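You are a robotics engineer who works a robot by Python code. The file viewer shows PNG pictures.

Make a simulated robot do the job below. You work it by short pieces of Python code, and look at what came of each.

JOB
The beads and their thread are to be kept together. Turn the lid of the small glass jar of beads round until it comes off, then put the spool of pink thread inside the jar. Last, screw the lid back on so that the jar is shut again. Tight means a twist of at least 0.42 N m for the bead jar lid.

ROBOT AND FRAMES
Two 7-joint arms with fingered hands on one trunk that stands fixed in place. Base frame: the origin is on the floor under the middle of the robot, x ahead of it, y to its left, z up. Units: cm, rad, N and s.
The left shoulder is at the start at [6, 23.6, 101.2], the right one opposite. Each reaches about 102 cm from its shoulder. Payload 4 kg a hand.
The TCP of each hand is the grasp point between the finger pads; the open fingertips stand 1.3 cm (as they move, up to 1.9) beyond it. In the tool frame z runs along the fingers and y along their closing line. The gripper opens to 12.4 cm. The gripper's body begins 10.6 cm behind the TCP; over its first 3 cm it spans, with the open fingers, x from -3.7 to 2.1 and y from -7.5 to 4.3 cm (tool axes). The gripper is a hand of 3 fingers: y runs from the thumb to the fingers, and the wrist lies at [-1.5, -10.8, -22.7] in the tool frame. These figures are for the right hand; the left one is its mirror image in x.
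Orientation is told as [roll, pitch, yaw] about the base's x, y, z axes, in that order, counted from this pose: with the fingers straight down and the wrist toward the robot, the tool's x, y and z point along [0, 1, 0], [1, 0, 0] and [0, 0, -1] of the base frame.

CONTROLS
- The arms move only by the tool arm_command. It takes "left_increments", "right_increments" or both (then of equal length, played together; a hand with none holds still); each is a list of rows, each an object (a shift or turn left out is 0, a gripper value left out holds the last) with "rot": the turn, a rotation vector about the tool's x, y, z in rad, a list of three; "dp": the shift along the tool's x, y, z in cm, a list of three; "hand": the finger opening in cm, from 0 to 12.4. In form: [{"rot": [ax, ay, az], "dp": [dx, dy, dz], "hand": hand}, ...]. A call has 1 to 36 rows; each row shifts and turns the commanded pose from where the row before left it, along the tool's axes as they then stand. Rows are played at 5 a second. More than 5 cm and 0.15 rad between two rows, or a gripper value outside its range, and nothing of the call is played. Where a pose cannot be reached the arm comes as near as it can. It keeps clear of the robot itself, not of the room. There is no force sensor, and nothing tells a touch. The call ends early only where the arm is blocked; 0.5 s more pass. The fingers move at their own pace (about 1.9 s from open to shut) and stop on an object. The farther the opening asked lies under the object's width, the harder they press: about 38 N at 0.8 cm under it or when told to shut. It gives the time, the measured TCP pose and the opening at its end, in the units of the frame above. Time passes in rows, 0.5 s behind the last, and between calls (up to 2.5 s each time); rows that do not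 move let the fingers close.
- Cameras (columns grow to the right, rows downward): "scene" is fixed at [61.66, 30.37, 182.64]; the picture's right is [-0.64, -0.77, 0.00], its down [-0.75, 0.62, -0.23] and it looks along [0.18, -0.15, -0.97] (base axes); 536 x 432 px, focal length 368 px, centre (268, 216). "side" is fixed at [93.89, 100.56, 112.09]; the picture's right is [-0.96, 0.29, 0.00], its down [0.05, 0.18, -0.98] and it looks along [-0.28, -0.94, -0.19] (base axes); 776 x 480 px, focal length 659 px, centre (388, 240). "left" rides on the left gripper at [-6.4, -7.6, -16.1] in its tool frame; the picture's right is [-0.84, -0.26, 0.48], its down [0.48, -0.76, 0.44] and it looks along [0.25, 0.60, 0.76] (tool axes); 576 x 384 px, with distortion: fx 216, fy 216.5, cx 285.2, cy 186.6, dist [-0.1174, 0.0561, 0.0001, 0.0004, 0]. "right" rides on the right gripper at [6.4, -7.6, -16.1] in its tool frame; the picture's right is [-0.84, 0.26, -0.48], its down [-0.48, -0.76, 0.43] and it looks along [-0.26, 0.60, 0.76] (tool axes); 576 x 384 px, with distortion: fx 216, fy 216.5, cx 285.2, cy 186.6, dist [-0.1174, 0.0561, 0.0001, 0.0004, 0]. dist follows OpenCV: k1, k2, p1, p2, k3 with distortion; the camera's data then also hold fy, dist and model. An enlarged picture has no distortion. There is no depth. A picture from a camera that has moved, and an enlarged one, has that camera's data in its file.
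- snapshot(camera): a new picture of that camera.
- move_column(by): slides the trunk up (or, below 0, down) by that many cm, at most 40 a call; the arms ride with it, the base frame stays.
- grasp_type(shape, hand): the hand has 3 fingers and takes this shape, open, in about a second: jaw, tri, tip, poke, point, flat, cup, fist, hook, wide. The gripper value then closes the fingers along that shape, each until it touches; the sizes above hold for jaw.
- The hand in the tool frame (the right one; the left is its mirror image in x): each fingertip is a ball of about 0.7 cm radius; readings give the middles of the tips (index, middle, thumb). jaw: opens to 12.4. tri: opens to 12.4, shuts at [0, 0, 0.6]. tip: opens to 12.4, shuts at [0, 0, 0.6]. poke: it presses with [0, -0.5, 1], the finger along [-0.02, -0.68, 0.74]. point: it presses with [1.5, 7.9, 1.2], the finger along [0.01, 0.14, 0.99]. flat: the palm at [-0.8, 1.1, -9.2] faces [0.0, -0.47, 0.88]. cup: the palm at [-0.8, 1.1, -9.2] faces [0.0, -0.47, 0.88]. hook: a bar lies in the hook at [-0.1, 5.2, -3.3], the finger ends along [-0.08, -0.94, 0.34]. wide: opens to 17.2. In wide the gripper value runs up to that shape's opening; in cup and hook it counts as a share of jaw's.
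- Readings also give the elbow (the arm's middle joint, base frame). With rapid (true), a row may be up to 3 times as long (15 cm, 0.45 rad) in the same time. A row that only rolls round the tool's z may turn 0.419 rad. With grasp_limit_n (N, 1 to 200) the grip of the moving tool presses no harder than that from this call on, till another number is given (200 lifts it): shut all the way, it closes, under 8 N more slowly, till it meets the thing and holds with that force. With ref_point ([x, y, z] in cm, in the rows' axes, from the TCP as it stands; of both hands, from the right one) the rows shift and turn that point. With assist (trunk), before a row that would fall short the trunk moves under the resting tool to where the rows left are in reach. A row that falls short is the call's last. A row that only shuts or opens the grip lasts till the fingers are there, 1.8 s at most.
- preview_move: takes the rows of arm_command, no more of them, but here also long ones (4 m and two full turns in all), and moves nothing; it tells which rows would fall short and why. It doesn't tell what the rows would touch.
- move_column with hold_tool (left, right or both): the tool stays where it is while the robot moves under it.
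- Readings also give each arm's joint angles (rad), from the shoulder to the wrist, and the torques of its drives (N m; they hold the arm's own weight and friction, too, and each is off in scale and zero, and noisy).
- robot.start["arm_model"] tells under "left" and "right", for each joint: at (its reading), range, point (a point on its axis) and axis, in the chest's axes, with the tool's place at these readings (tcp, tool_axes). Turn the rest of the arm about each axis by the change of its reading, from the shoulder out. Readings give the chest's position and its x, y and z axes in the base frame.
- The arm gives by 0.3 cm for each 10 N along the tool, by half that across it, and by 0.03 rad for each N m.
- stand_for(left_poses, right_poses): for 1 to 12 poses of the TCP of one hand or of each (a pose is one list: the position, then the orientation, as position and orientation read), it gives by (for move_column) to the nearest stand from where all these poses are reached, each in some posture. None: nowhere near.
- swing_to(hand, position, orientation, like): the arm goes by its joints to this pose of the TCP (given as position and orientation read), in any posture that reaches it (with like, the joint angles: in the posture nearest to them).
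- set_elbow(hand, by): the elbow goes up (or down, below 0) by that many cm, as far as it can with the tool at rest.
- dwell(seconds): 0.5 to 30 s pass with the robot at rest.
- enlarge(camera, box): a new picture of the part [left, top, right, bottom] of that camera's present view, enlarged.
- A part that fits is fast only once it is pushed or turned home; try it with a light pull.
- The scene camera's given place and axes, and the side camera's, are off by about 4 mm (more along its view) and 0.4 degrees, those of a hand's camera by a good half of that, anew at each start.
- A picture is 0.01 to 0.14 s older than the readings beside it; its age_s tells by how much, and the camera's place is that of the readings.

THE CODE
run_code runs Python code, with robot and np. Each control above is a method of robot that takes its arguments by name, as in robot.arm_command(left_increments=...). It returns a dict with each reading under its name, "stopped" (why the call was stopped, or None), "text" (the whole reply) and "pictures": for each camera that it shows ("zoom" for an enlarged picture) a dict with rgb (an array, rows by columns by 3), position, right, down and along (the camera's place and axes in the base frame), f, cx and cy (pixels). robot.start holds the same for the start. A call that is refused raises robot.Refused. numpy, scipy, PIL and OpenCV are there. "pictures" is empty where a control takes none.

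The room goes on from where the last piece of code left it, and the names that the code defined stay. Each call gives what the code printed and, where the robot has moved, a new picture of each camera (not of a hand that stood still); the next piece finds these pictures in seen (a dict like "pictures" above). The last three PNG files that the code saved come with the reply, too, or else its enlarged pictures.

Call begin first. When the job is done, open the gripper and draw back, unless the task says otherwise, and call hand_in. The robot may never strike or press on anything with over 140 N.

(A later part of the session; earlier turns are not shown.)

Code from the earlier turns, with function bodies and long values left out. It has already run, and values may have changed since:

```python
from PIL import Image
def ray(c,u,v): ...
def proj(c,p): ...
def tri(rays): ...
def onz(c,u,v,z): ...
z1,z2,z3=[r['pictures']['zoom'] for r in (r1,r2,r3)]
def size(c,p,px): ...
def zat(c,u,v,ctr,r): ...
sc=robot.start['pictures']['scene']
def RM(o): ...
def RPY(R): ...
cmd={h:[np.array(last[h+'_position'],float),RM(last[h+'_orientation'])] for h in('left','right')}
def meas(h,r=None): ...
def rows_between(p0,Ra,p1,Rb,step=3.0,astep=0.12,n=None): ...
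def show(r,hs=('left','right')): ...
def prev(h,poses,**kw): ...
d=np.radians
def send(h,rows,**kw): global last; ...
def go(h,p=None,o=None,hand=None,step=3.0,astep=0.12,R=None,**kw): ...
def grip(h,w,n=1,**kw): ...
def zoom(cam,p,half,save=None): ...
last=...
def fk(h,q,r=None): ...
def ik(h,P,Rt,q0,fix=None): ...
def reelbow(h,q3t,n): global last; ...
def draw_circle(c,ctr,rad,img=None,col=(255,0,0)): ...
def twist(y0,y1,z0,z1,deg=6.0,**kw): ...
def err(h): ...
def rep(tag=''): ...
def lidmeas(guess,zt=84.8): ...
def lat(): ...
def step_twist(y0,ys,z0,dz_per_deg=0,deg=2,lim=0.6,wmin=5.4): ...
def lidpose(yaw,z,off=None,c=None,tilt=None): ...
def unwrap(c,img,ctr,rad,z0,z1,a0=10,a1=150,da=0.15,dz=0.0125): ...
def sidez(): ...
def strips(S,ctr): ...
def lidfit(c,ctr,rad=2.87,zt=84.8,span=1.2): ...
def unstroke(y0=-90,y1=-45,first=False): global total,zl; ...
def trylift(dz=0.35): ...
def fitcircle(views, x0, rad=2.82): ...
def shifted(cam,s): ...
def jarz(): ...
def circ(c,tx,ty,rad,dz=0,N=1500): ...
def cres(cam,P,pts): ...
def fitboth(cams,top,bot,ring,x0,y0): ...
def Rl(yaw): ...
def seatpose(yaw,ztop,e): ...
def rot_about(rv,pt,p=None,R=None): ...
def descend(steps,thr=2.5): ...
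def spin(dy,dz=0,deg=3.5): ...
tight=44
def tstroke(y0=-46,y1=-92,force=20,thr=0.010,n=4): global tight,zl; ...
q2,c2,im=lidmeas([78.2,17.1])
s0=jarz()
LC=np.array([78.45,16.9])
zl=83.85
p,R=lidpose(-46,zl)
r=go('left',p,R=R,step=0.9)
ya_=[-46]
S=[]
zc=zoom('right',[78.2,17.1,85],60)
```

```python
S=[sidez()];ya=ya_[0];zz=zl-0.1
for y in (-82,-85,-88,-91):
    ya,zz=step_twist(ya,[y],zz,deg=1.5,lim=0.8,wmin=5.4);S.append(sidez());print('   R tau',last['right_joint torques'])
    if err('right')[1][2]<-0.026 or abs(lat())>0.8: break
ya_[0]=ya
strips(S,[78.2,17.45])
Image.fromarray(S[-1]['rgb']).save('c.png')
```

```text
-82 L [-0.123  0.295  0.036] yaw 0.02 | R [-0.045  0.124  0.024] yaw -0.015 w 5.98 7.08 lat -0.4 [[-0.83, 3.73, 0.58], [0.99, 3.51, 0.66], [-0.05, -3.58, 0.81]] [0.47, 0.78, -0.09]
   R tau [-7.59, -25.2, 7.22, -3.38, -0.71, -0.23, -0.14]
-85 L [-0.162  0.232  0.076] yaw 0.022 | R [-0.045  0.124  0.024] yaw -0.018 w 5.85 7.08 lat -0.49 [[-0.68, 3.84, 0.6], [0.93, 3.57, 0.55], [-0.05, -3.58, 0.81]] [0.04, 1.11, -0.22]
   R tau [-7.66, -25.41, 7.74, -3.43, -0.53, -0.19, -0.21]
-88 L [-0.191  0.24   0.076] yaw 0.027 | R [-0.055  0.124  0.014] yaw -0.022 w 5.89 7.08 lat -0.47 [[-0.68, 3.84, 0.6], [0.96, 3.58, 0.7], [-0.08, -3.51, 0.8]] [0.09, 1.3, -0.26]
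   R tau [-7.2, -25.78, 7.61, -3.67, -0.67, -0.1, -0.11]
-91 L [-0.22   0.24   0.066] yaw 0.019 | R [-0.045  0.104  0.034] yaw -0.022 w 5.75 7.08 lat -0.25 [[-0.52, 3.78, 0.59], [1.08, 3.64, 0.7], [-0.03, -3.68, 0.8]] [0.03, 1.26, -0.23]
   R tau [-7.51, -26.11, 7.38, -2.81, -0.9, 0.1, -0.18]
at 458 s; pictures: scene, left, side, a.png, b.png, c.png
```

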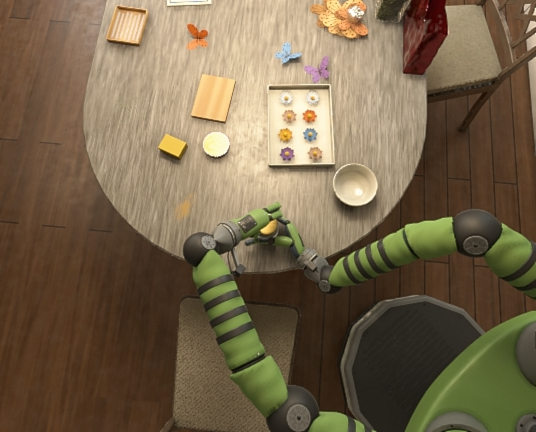

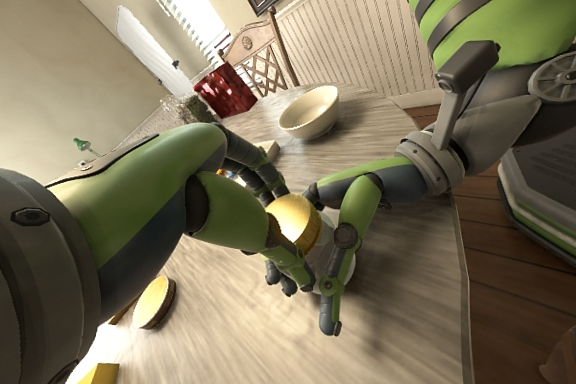

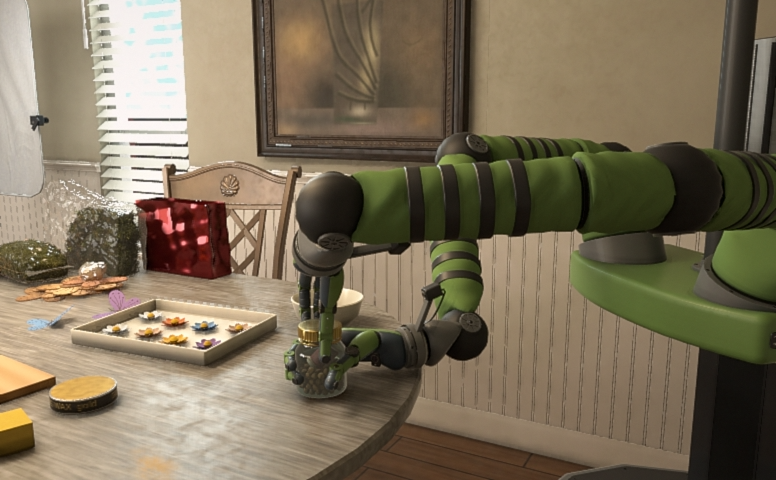

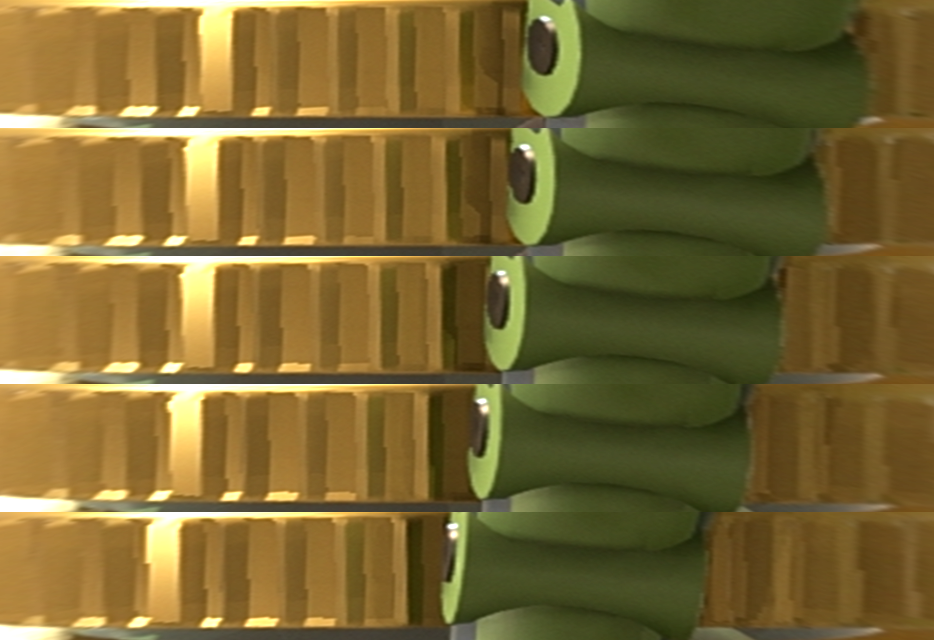

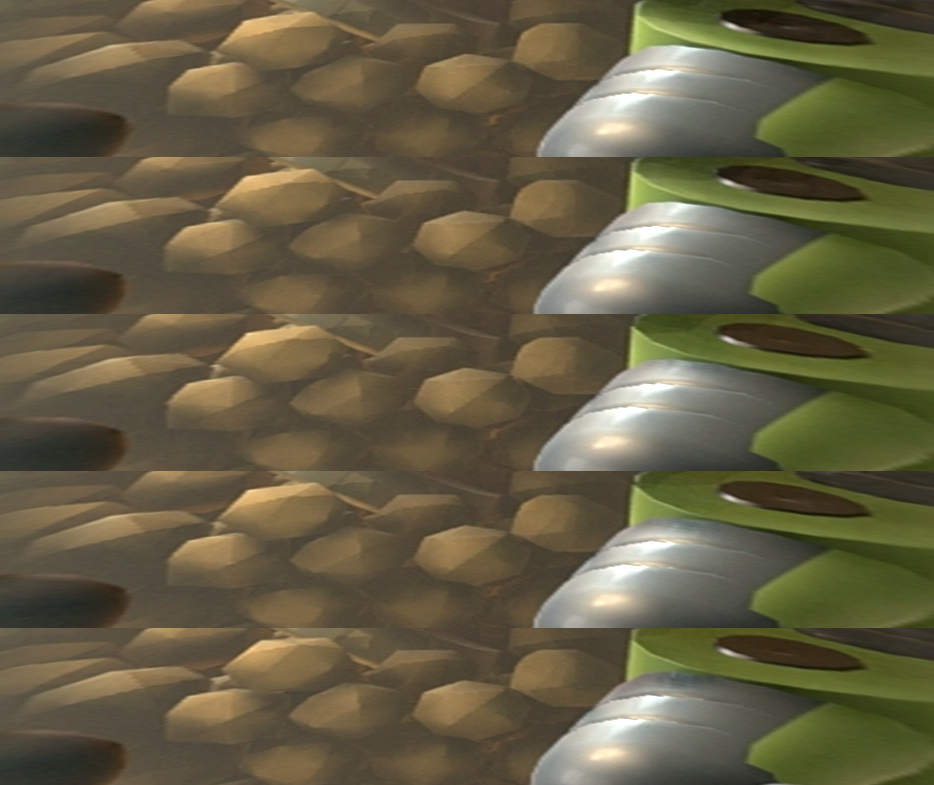

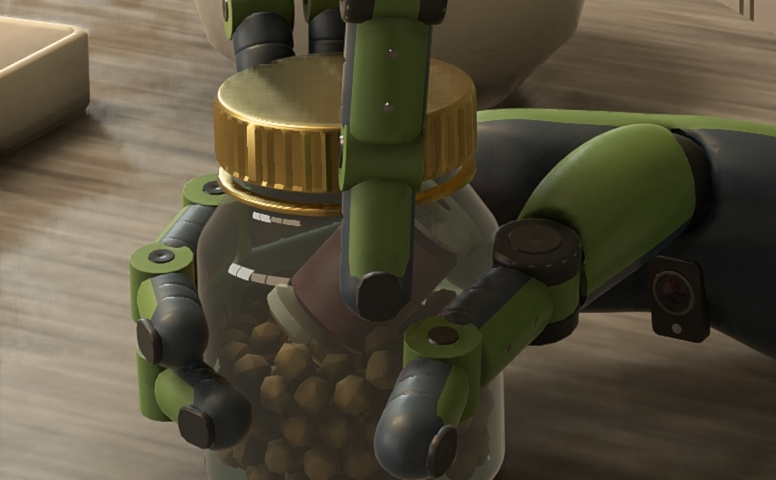

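```python
r=grip('left',8.6,3);rep()
TILT=13.0;OFF=0.5;zl=83.85
r=twist(ya_[0],-58,zl,zl,deg=6);rep()
r=grip('left',0.0,1,grasp_limit_n=7)
r=grip('left',5.0,3,grasp_limit_n=200);print(r['left_fingertips'],lat());rep()
S=[sidez()];ya=-58;zz=zl
for y in (-61,-64,-66,-68,-70,-72,-74):
    ya,zz=step_twist(ya,[y],zz,deg=1.5,lim=0.8,wmin=5.4);S.append(sidez())
    if err('right')[1][2]<-0.0225 or abs(lat())>0.8: break
ya_[0]=ya
strips(S,[78.2,17.45])
Image.fromarray(S[-1]['rgb']).save('c.png')
```

```text
t 462.2 L [-0.35   0.16  -0.054] [-0.005  0.     0.   ] 8.69 tau [0.93, 0.04, 0.17] | R [-0.085  0.134  0.014] [-0.003 -0.003 -0.003] 7.07 tau [-0.12, -0.2, -0.08]
 t 463.9 L [-0.295  0.246 -0.07 ] [-0.008  0.003  0.001] 8.67 tau [0.5, -0.47, 0.14] | R [-0.085  0.134  0.014] [-0.003 -0.003 -0.003] 7.07 tau [0.01, -0.24, -0.12]
[[-0.74, 3.93, 0.49], [0.9, 3.76, 0.52], [0.06, -3.32, 0.89]] -0.30694444444444513
 t 466.8 L [-0.275  0.236 -0.07 ] [-0.013 -0.001 -0.   ] 6.18 tau [0.73, -0.71, 0.15] | R [-0.045  0.084  0.034] [0.002 0.001 0.   ] 7.08 tau [-0.43, 0.05, -0.26]
-61 L [-0.318  0.303 -0.12 ] yaw 0.01 | R [-0.055  0.084  0.034] yaw -0.002 w 7.71 7.08 lat -0.31 [[-0.74, 3.93, 0.49], [0.9, 3.76, 0.52], [-0.1, -3.39, 0.87]] [0.74, 0.02, 0.06]
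-64 L [-0.161  0.411 -0.03 ] yaw 0.015 | R [-0.055 -0.056 -0.066] yaw -0.008 w 7.69 7.08 lat -0.34 [[-0.77, 3.86, 0.54], [0.94, 3.67, 0.44], [-0.21, -3.41, 0.88]] [0.66, 0.01, -0.03]
-66 L [-0.187  0.353 -0.03 ] yaw 0.02 | R [-0.045 -0.096 -0.056] yaw -0.011 w 6.19 7.08 lat -0.34 [[-0.77, 3.86, 0.54], [0.94, 3.67, 0.44], [-0.15, -3.27, 0.84]] [0.86, 0.35, -0.11]
-68 L [-0.143  0.346 -0.02 ] yaw 0.025 | R [-0.015 -0.096 -0.056] yaw -0.019 w 7.64 7.08 lat -0.42 [[-0.51, 3.89, 0.55], [1.07, 3.66, 0.5], [-0.15, -3.27, 0.84]] [0.77, 0.39, -0.29]
-70 L [-0.189  0.22  -0.02 ] yaw 0.021 | R [ 0.085 -0.036  0.114] yaw -0.024 w 5.95 7.09 lat -0.43 [[-0.51, 3.89, 0.55], [1.09, 3.65, 0.52], [0.18, -3.35, 0.75]] [1.03, 0.81, -0.1]
at 472 s; pictures: scene, left, side, a.png, b.png, c.png
```

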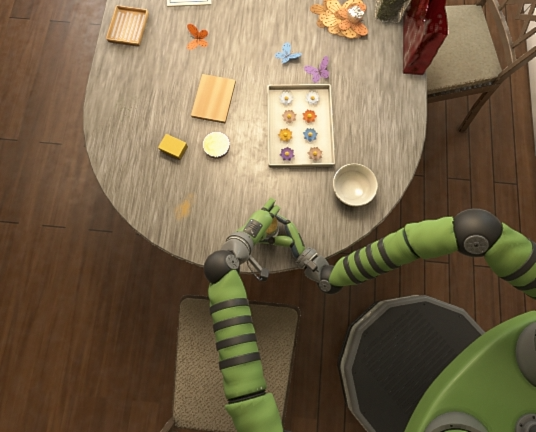

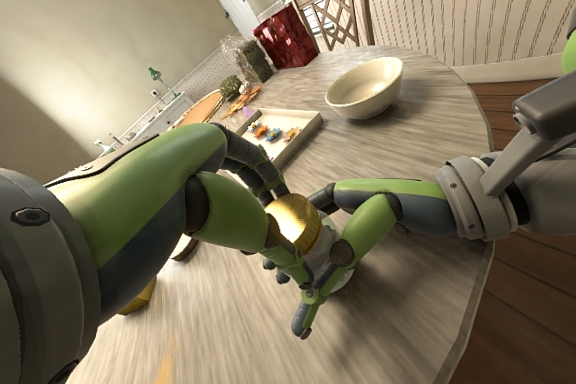

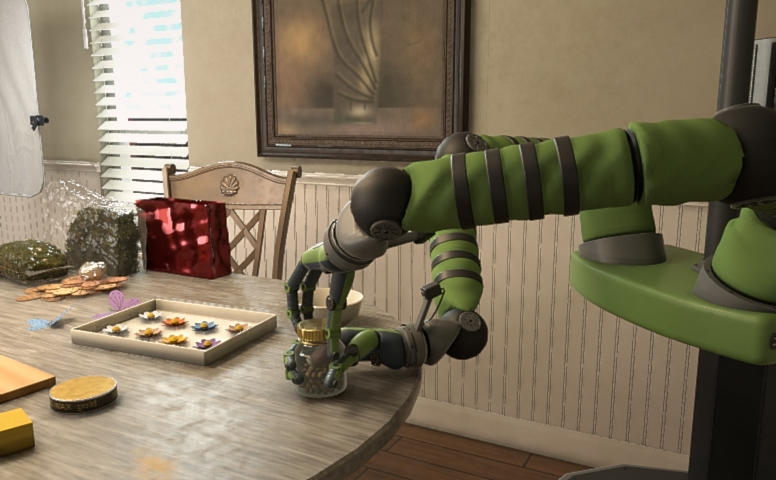

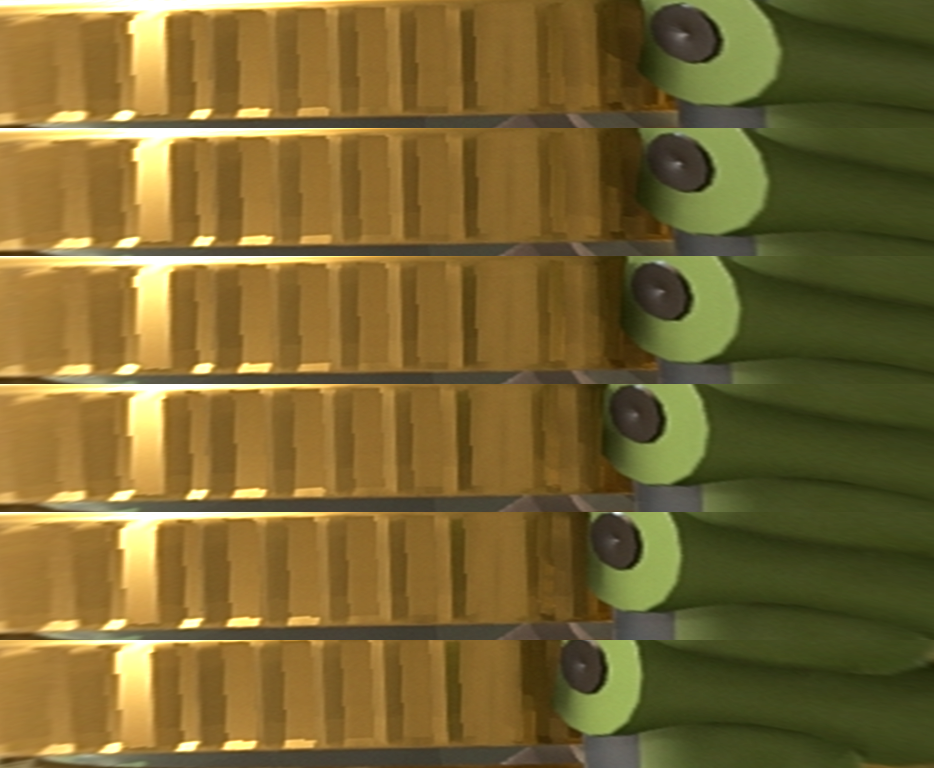

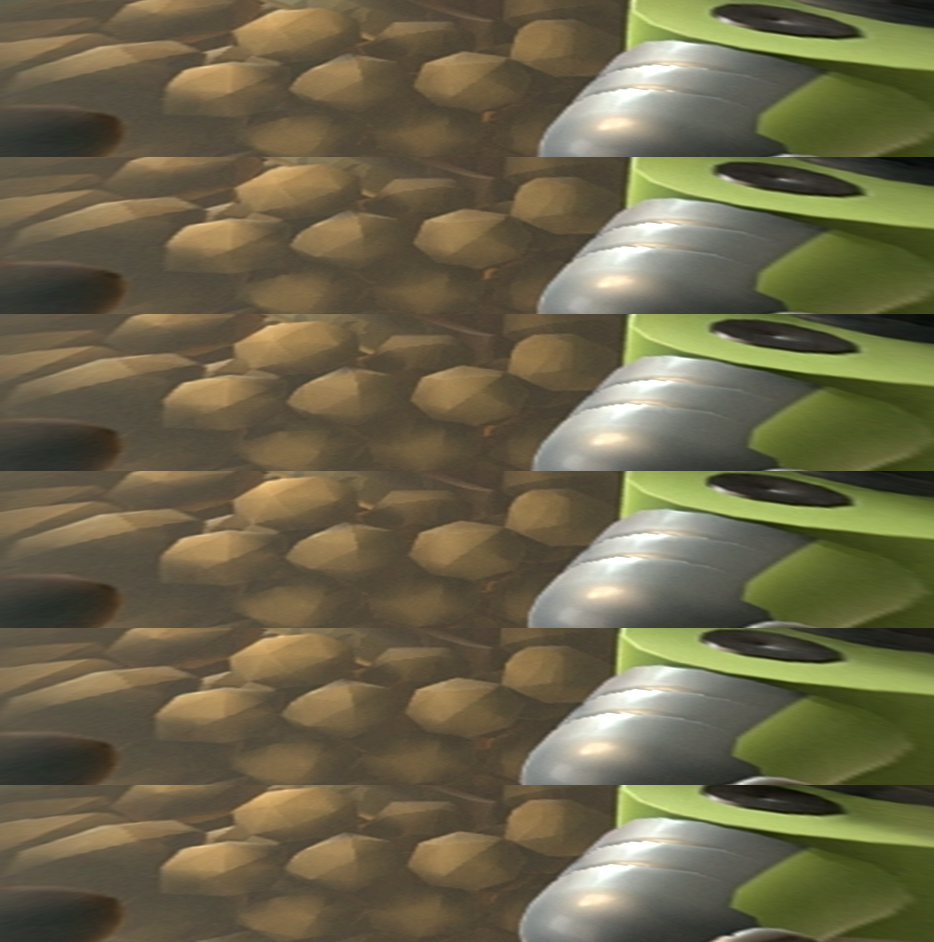

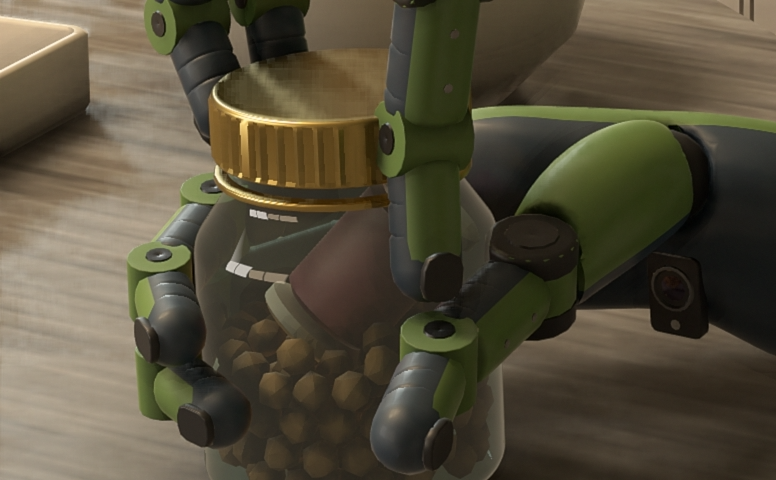

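```python
r=grip('left',9.0,3);rep()
p,R=cmd['left'];r=go('left',p+[0,0,7],step=1.2)
r=go('left',[70,30,103],[0,0,d(-20)],hand=12.4)
r=grip('right',0.0,3,grasp_limit_n=10)
r=grip('right',0.0,3,grasp_limit_n=2)
r=send('right',[{'hand':8.0},{},{},{'hand':9.5},{},{},{'hand':12.4},{}]);r=grip('right',12.4,3,grasp_limit_n=200);print(r['right_fingertips']);rep()
s0=jarz()
p,R=cmd['right'];r=go('right',p+R[:,1]*0.6+[0,0,0.3],step=0.4)
p,R=cmd['right'];r=go('right',p-R[:,2]*10+[0,0,0.5],step=1.2)
p,R=cmd['right'];r=go('right',p+[-6,-6,14],step=2.5)
r=go('left',[58,42,106],[0,0,0]);r=robot.dwell(seconds=2);last=r;show(r)
s1=jarz();s2=robot.enlarge(camera='scene',box=[180,170,300,260])['pictures']['zoom']
Image.fromarray(s1['rgb']).save('a.png');Image.fromarray(s2['rgb']).save('b.png')
now=robot.snapshot(camera='scene')['pictures']['scene']['rgb']
Image.fromarray(np.hstack([sc['rgb'][:300,70:460],now[:300,70:460]])).resize((1560,600),Image.BICUBIC).save('c.png')
```

```text
t 477.4 L [-0.229  0.24  -0.06 ] [-0.005  0.002  0.005] 9.1 tau [0.81, -0.15, 0.07] | R [-0.045  0.114  0.094] [-0.004 -0.002  0.001] 7.08 tau [-0.19, -0.06, -0.1]
[[0.82, 6.93, 0.51], [-0.85, 6.93, 0.5], [0.03, -6.93, 0.17]]
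 t 487.4 L [-0.35  0.24 -0.03] [-0.004  0.003  0.004] 12.33 tau [0.14, -0.64, 0.12] | R [ 0.035 -0.026  0.054] [-0.003 -0.002  0.001] 12.33 tau [-0.86, -0.71, 0.03]
t 496.2 stopped None chest z 101.01
left p [57.64, 42.19, 105.74] o [-0.002, 0.002, -0.001] w 12.33 | cmd [ 58.  42. 106.] [0. 0. 0.]
    q [0.787, 0.035, 0.576, 1.827, -0.279, 0.593, -0.159] tau [-3.34, -13.97, 4.07, -8.66, 0.17, -0.64, 0.08] elb [11.19, 38.8, 137.61]
right p [66.96, 7.54, 95.42] o [1.474, -0.004, -0.785] w 12.33 | cmd [66.981  7.464 95.394] [ 1.475  0.    -0.785]
    q [-0.065, 0.915, 0.475, 2.149, 0.29, -1.426, 0.768] tau [-6.94, -21.08, 8.91, -3.31, -0.85, -0.74, 0.03] elb [39.26, -27.14, 122.51]
at 496 s; pictures: scene, right, left, side, a.png, b.png, c.png
```

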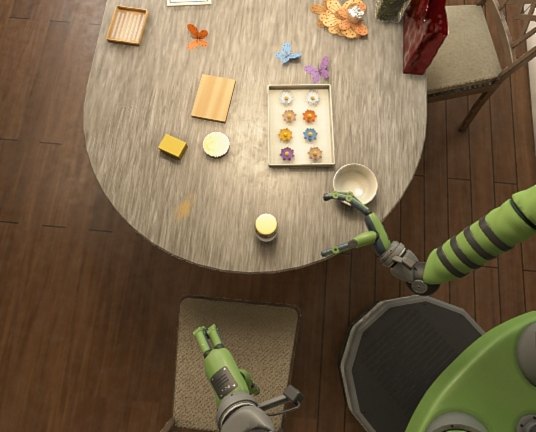

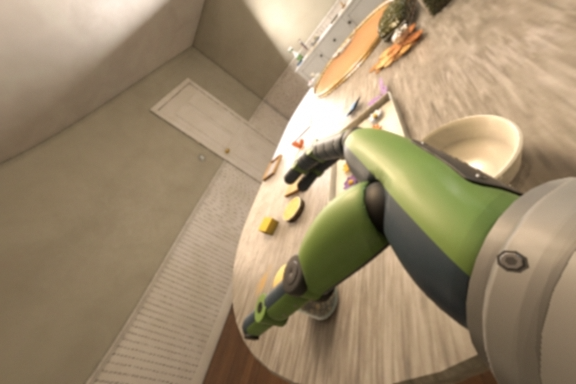

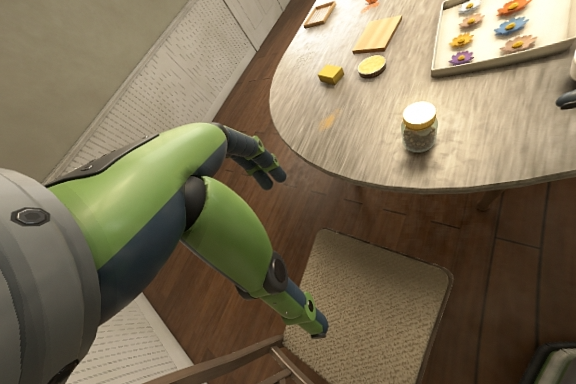

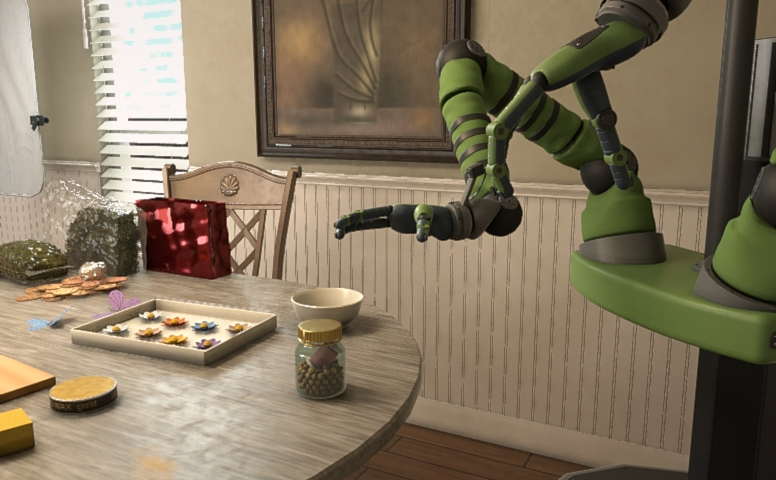

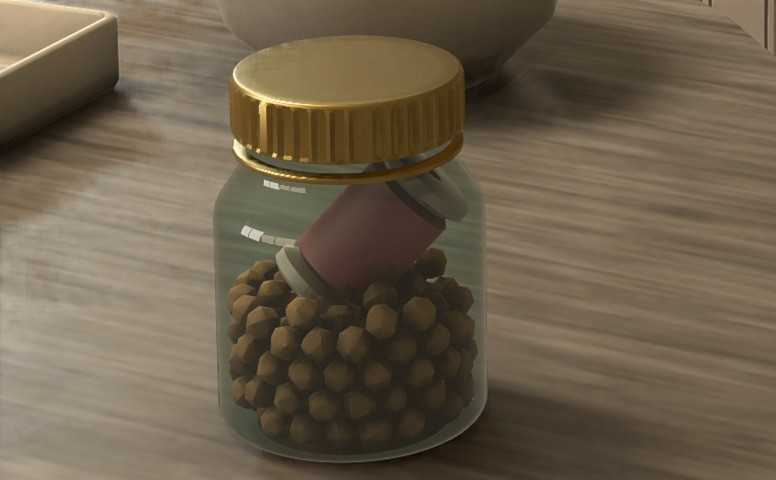

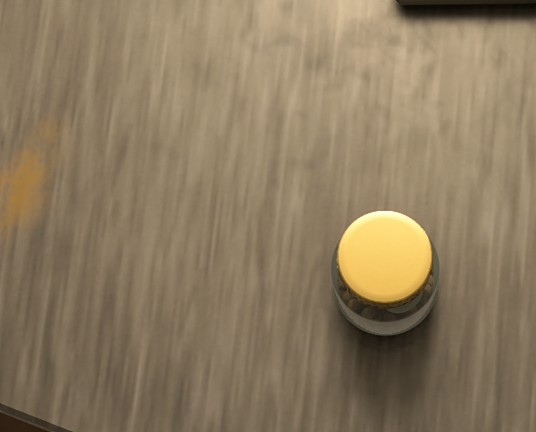

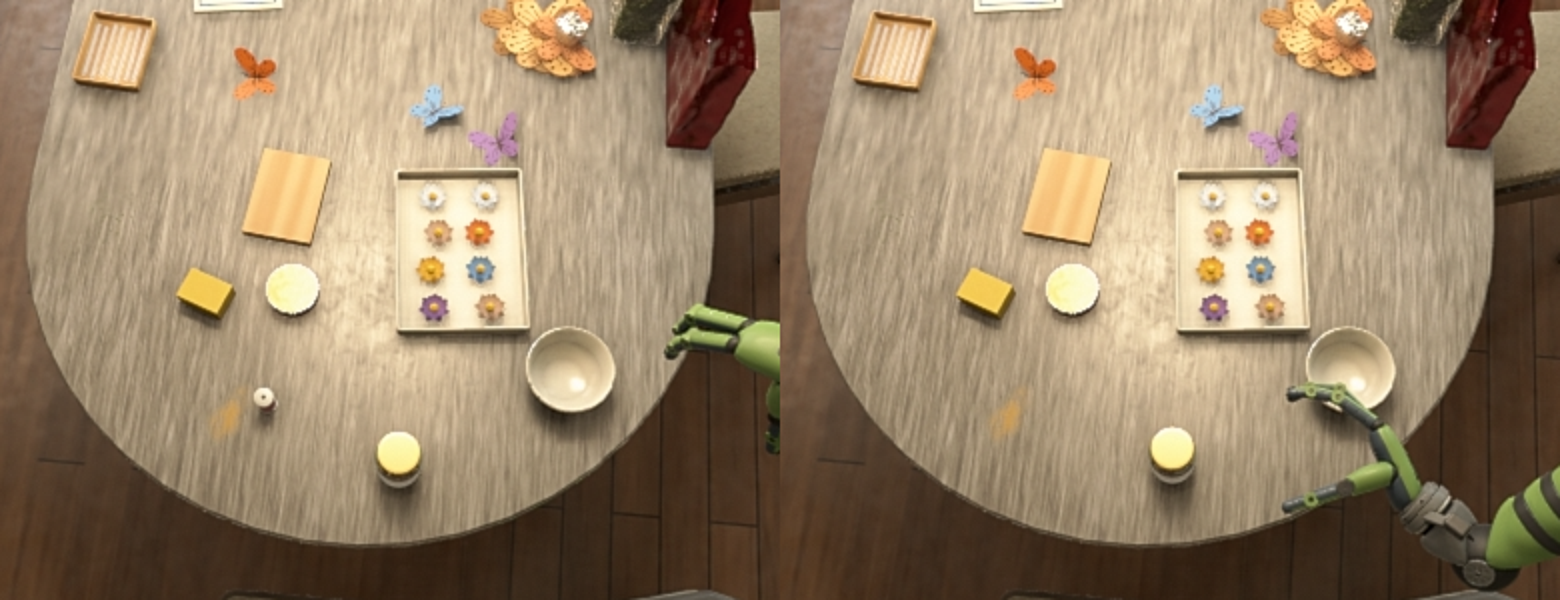

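```python
zn=robot.enlarge(camera='side',box=[263,301,383,411])['pictures']['zoom']
def prof(c,u): return c['rgb'][60:215,u-25:u+25].astype(float).mean(1)
a=z1['rgb'][60:215,270:480];b=zn['rgb'][60:215,270:480]
Image.fromarray(np.hstack([a,b])).resize((1260,465),Image.BICUBIC).save('a.png')
for c in (z1,zn):
    P=prof(c,375);s=P[:,0]-P[:,2];g=np.gradient(s)
    print([(i+60,round(g[i],1)) for i in range(1,len(g)-1) if abs(g[i])>4 and abs(g[i])>=abs(g[i-1]) and abs(g[i])>=abs(g[i+1])])
```

```text
[(76, np.float64(7.1)), (131, np.float64(7.4)), (134, np.float64(-7.1)), (180, np.float64(-12.8)), (187, np.float64(9.3)), (191, np.float64(6.1)), (196, np.float64(-13.5))]
[(77, np.float64(5.8)), (132, np.float64(5.9)), (136, np.float64(-6.7)), (181, np.float64(-10.0)), (190, np.float64(6.8)), (198, np.float64(-10.7))]
at 496 s; pictures: a.png
```

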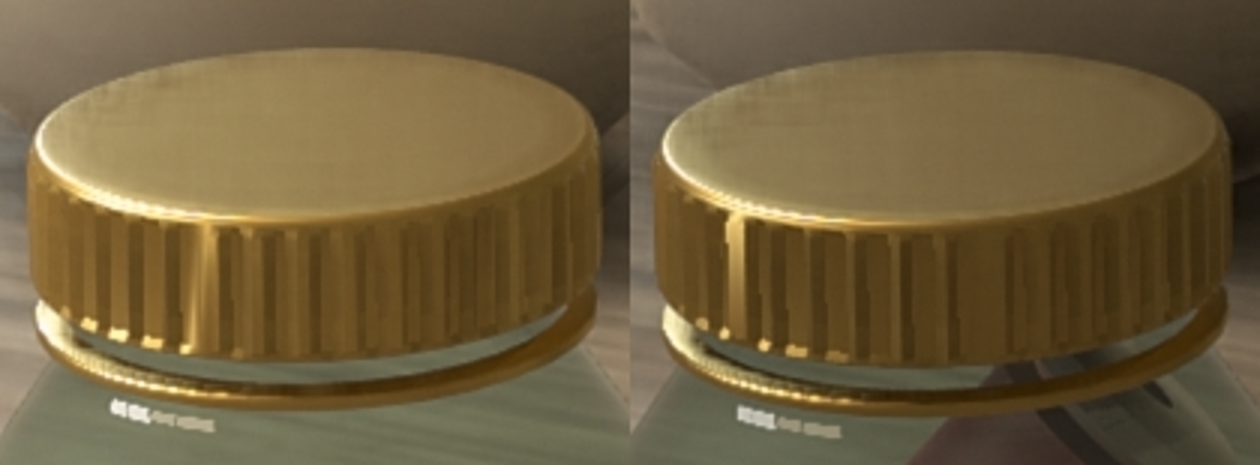

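Request:
hand_in()

```text
Handed in.
```

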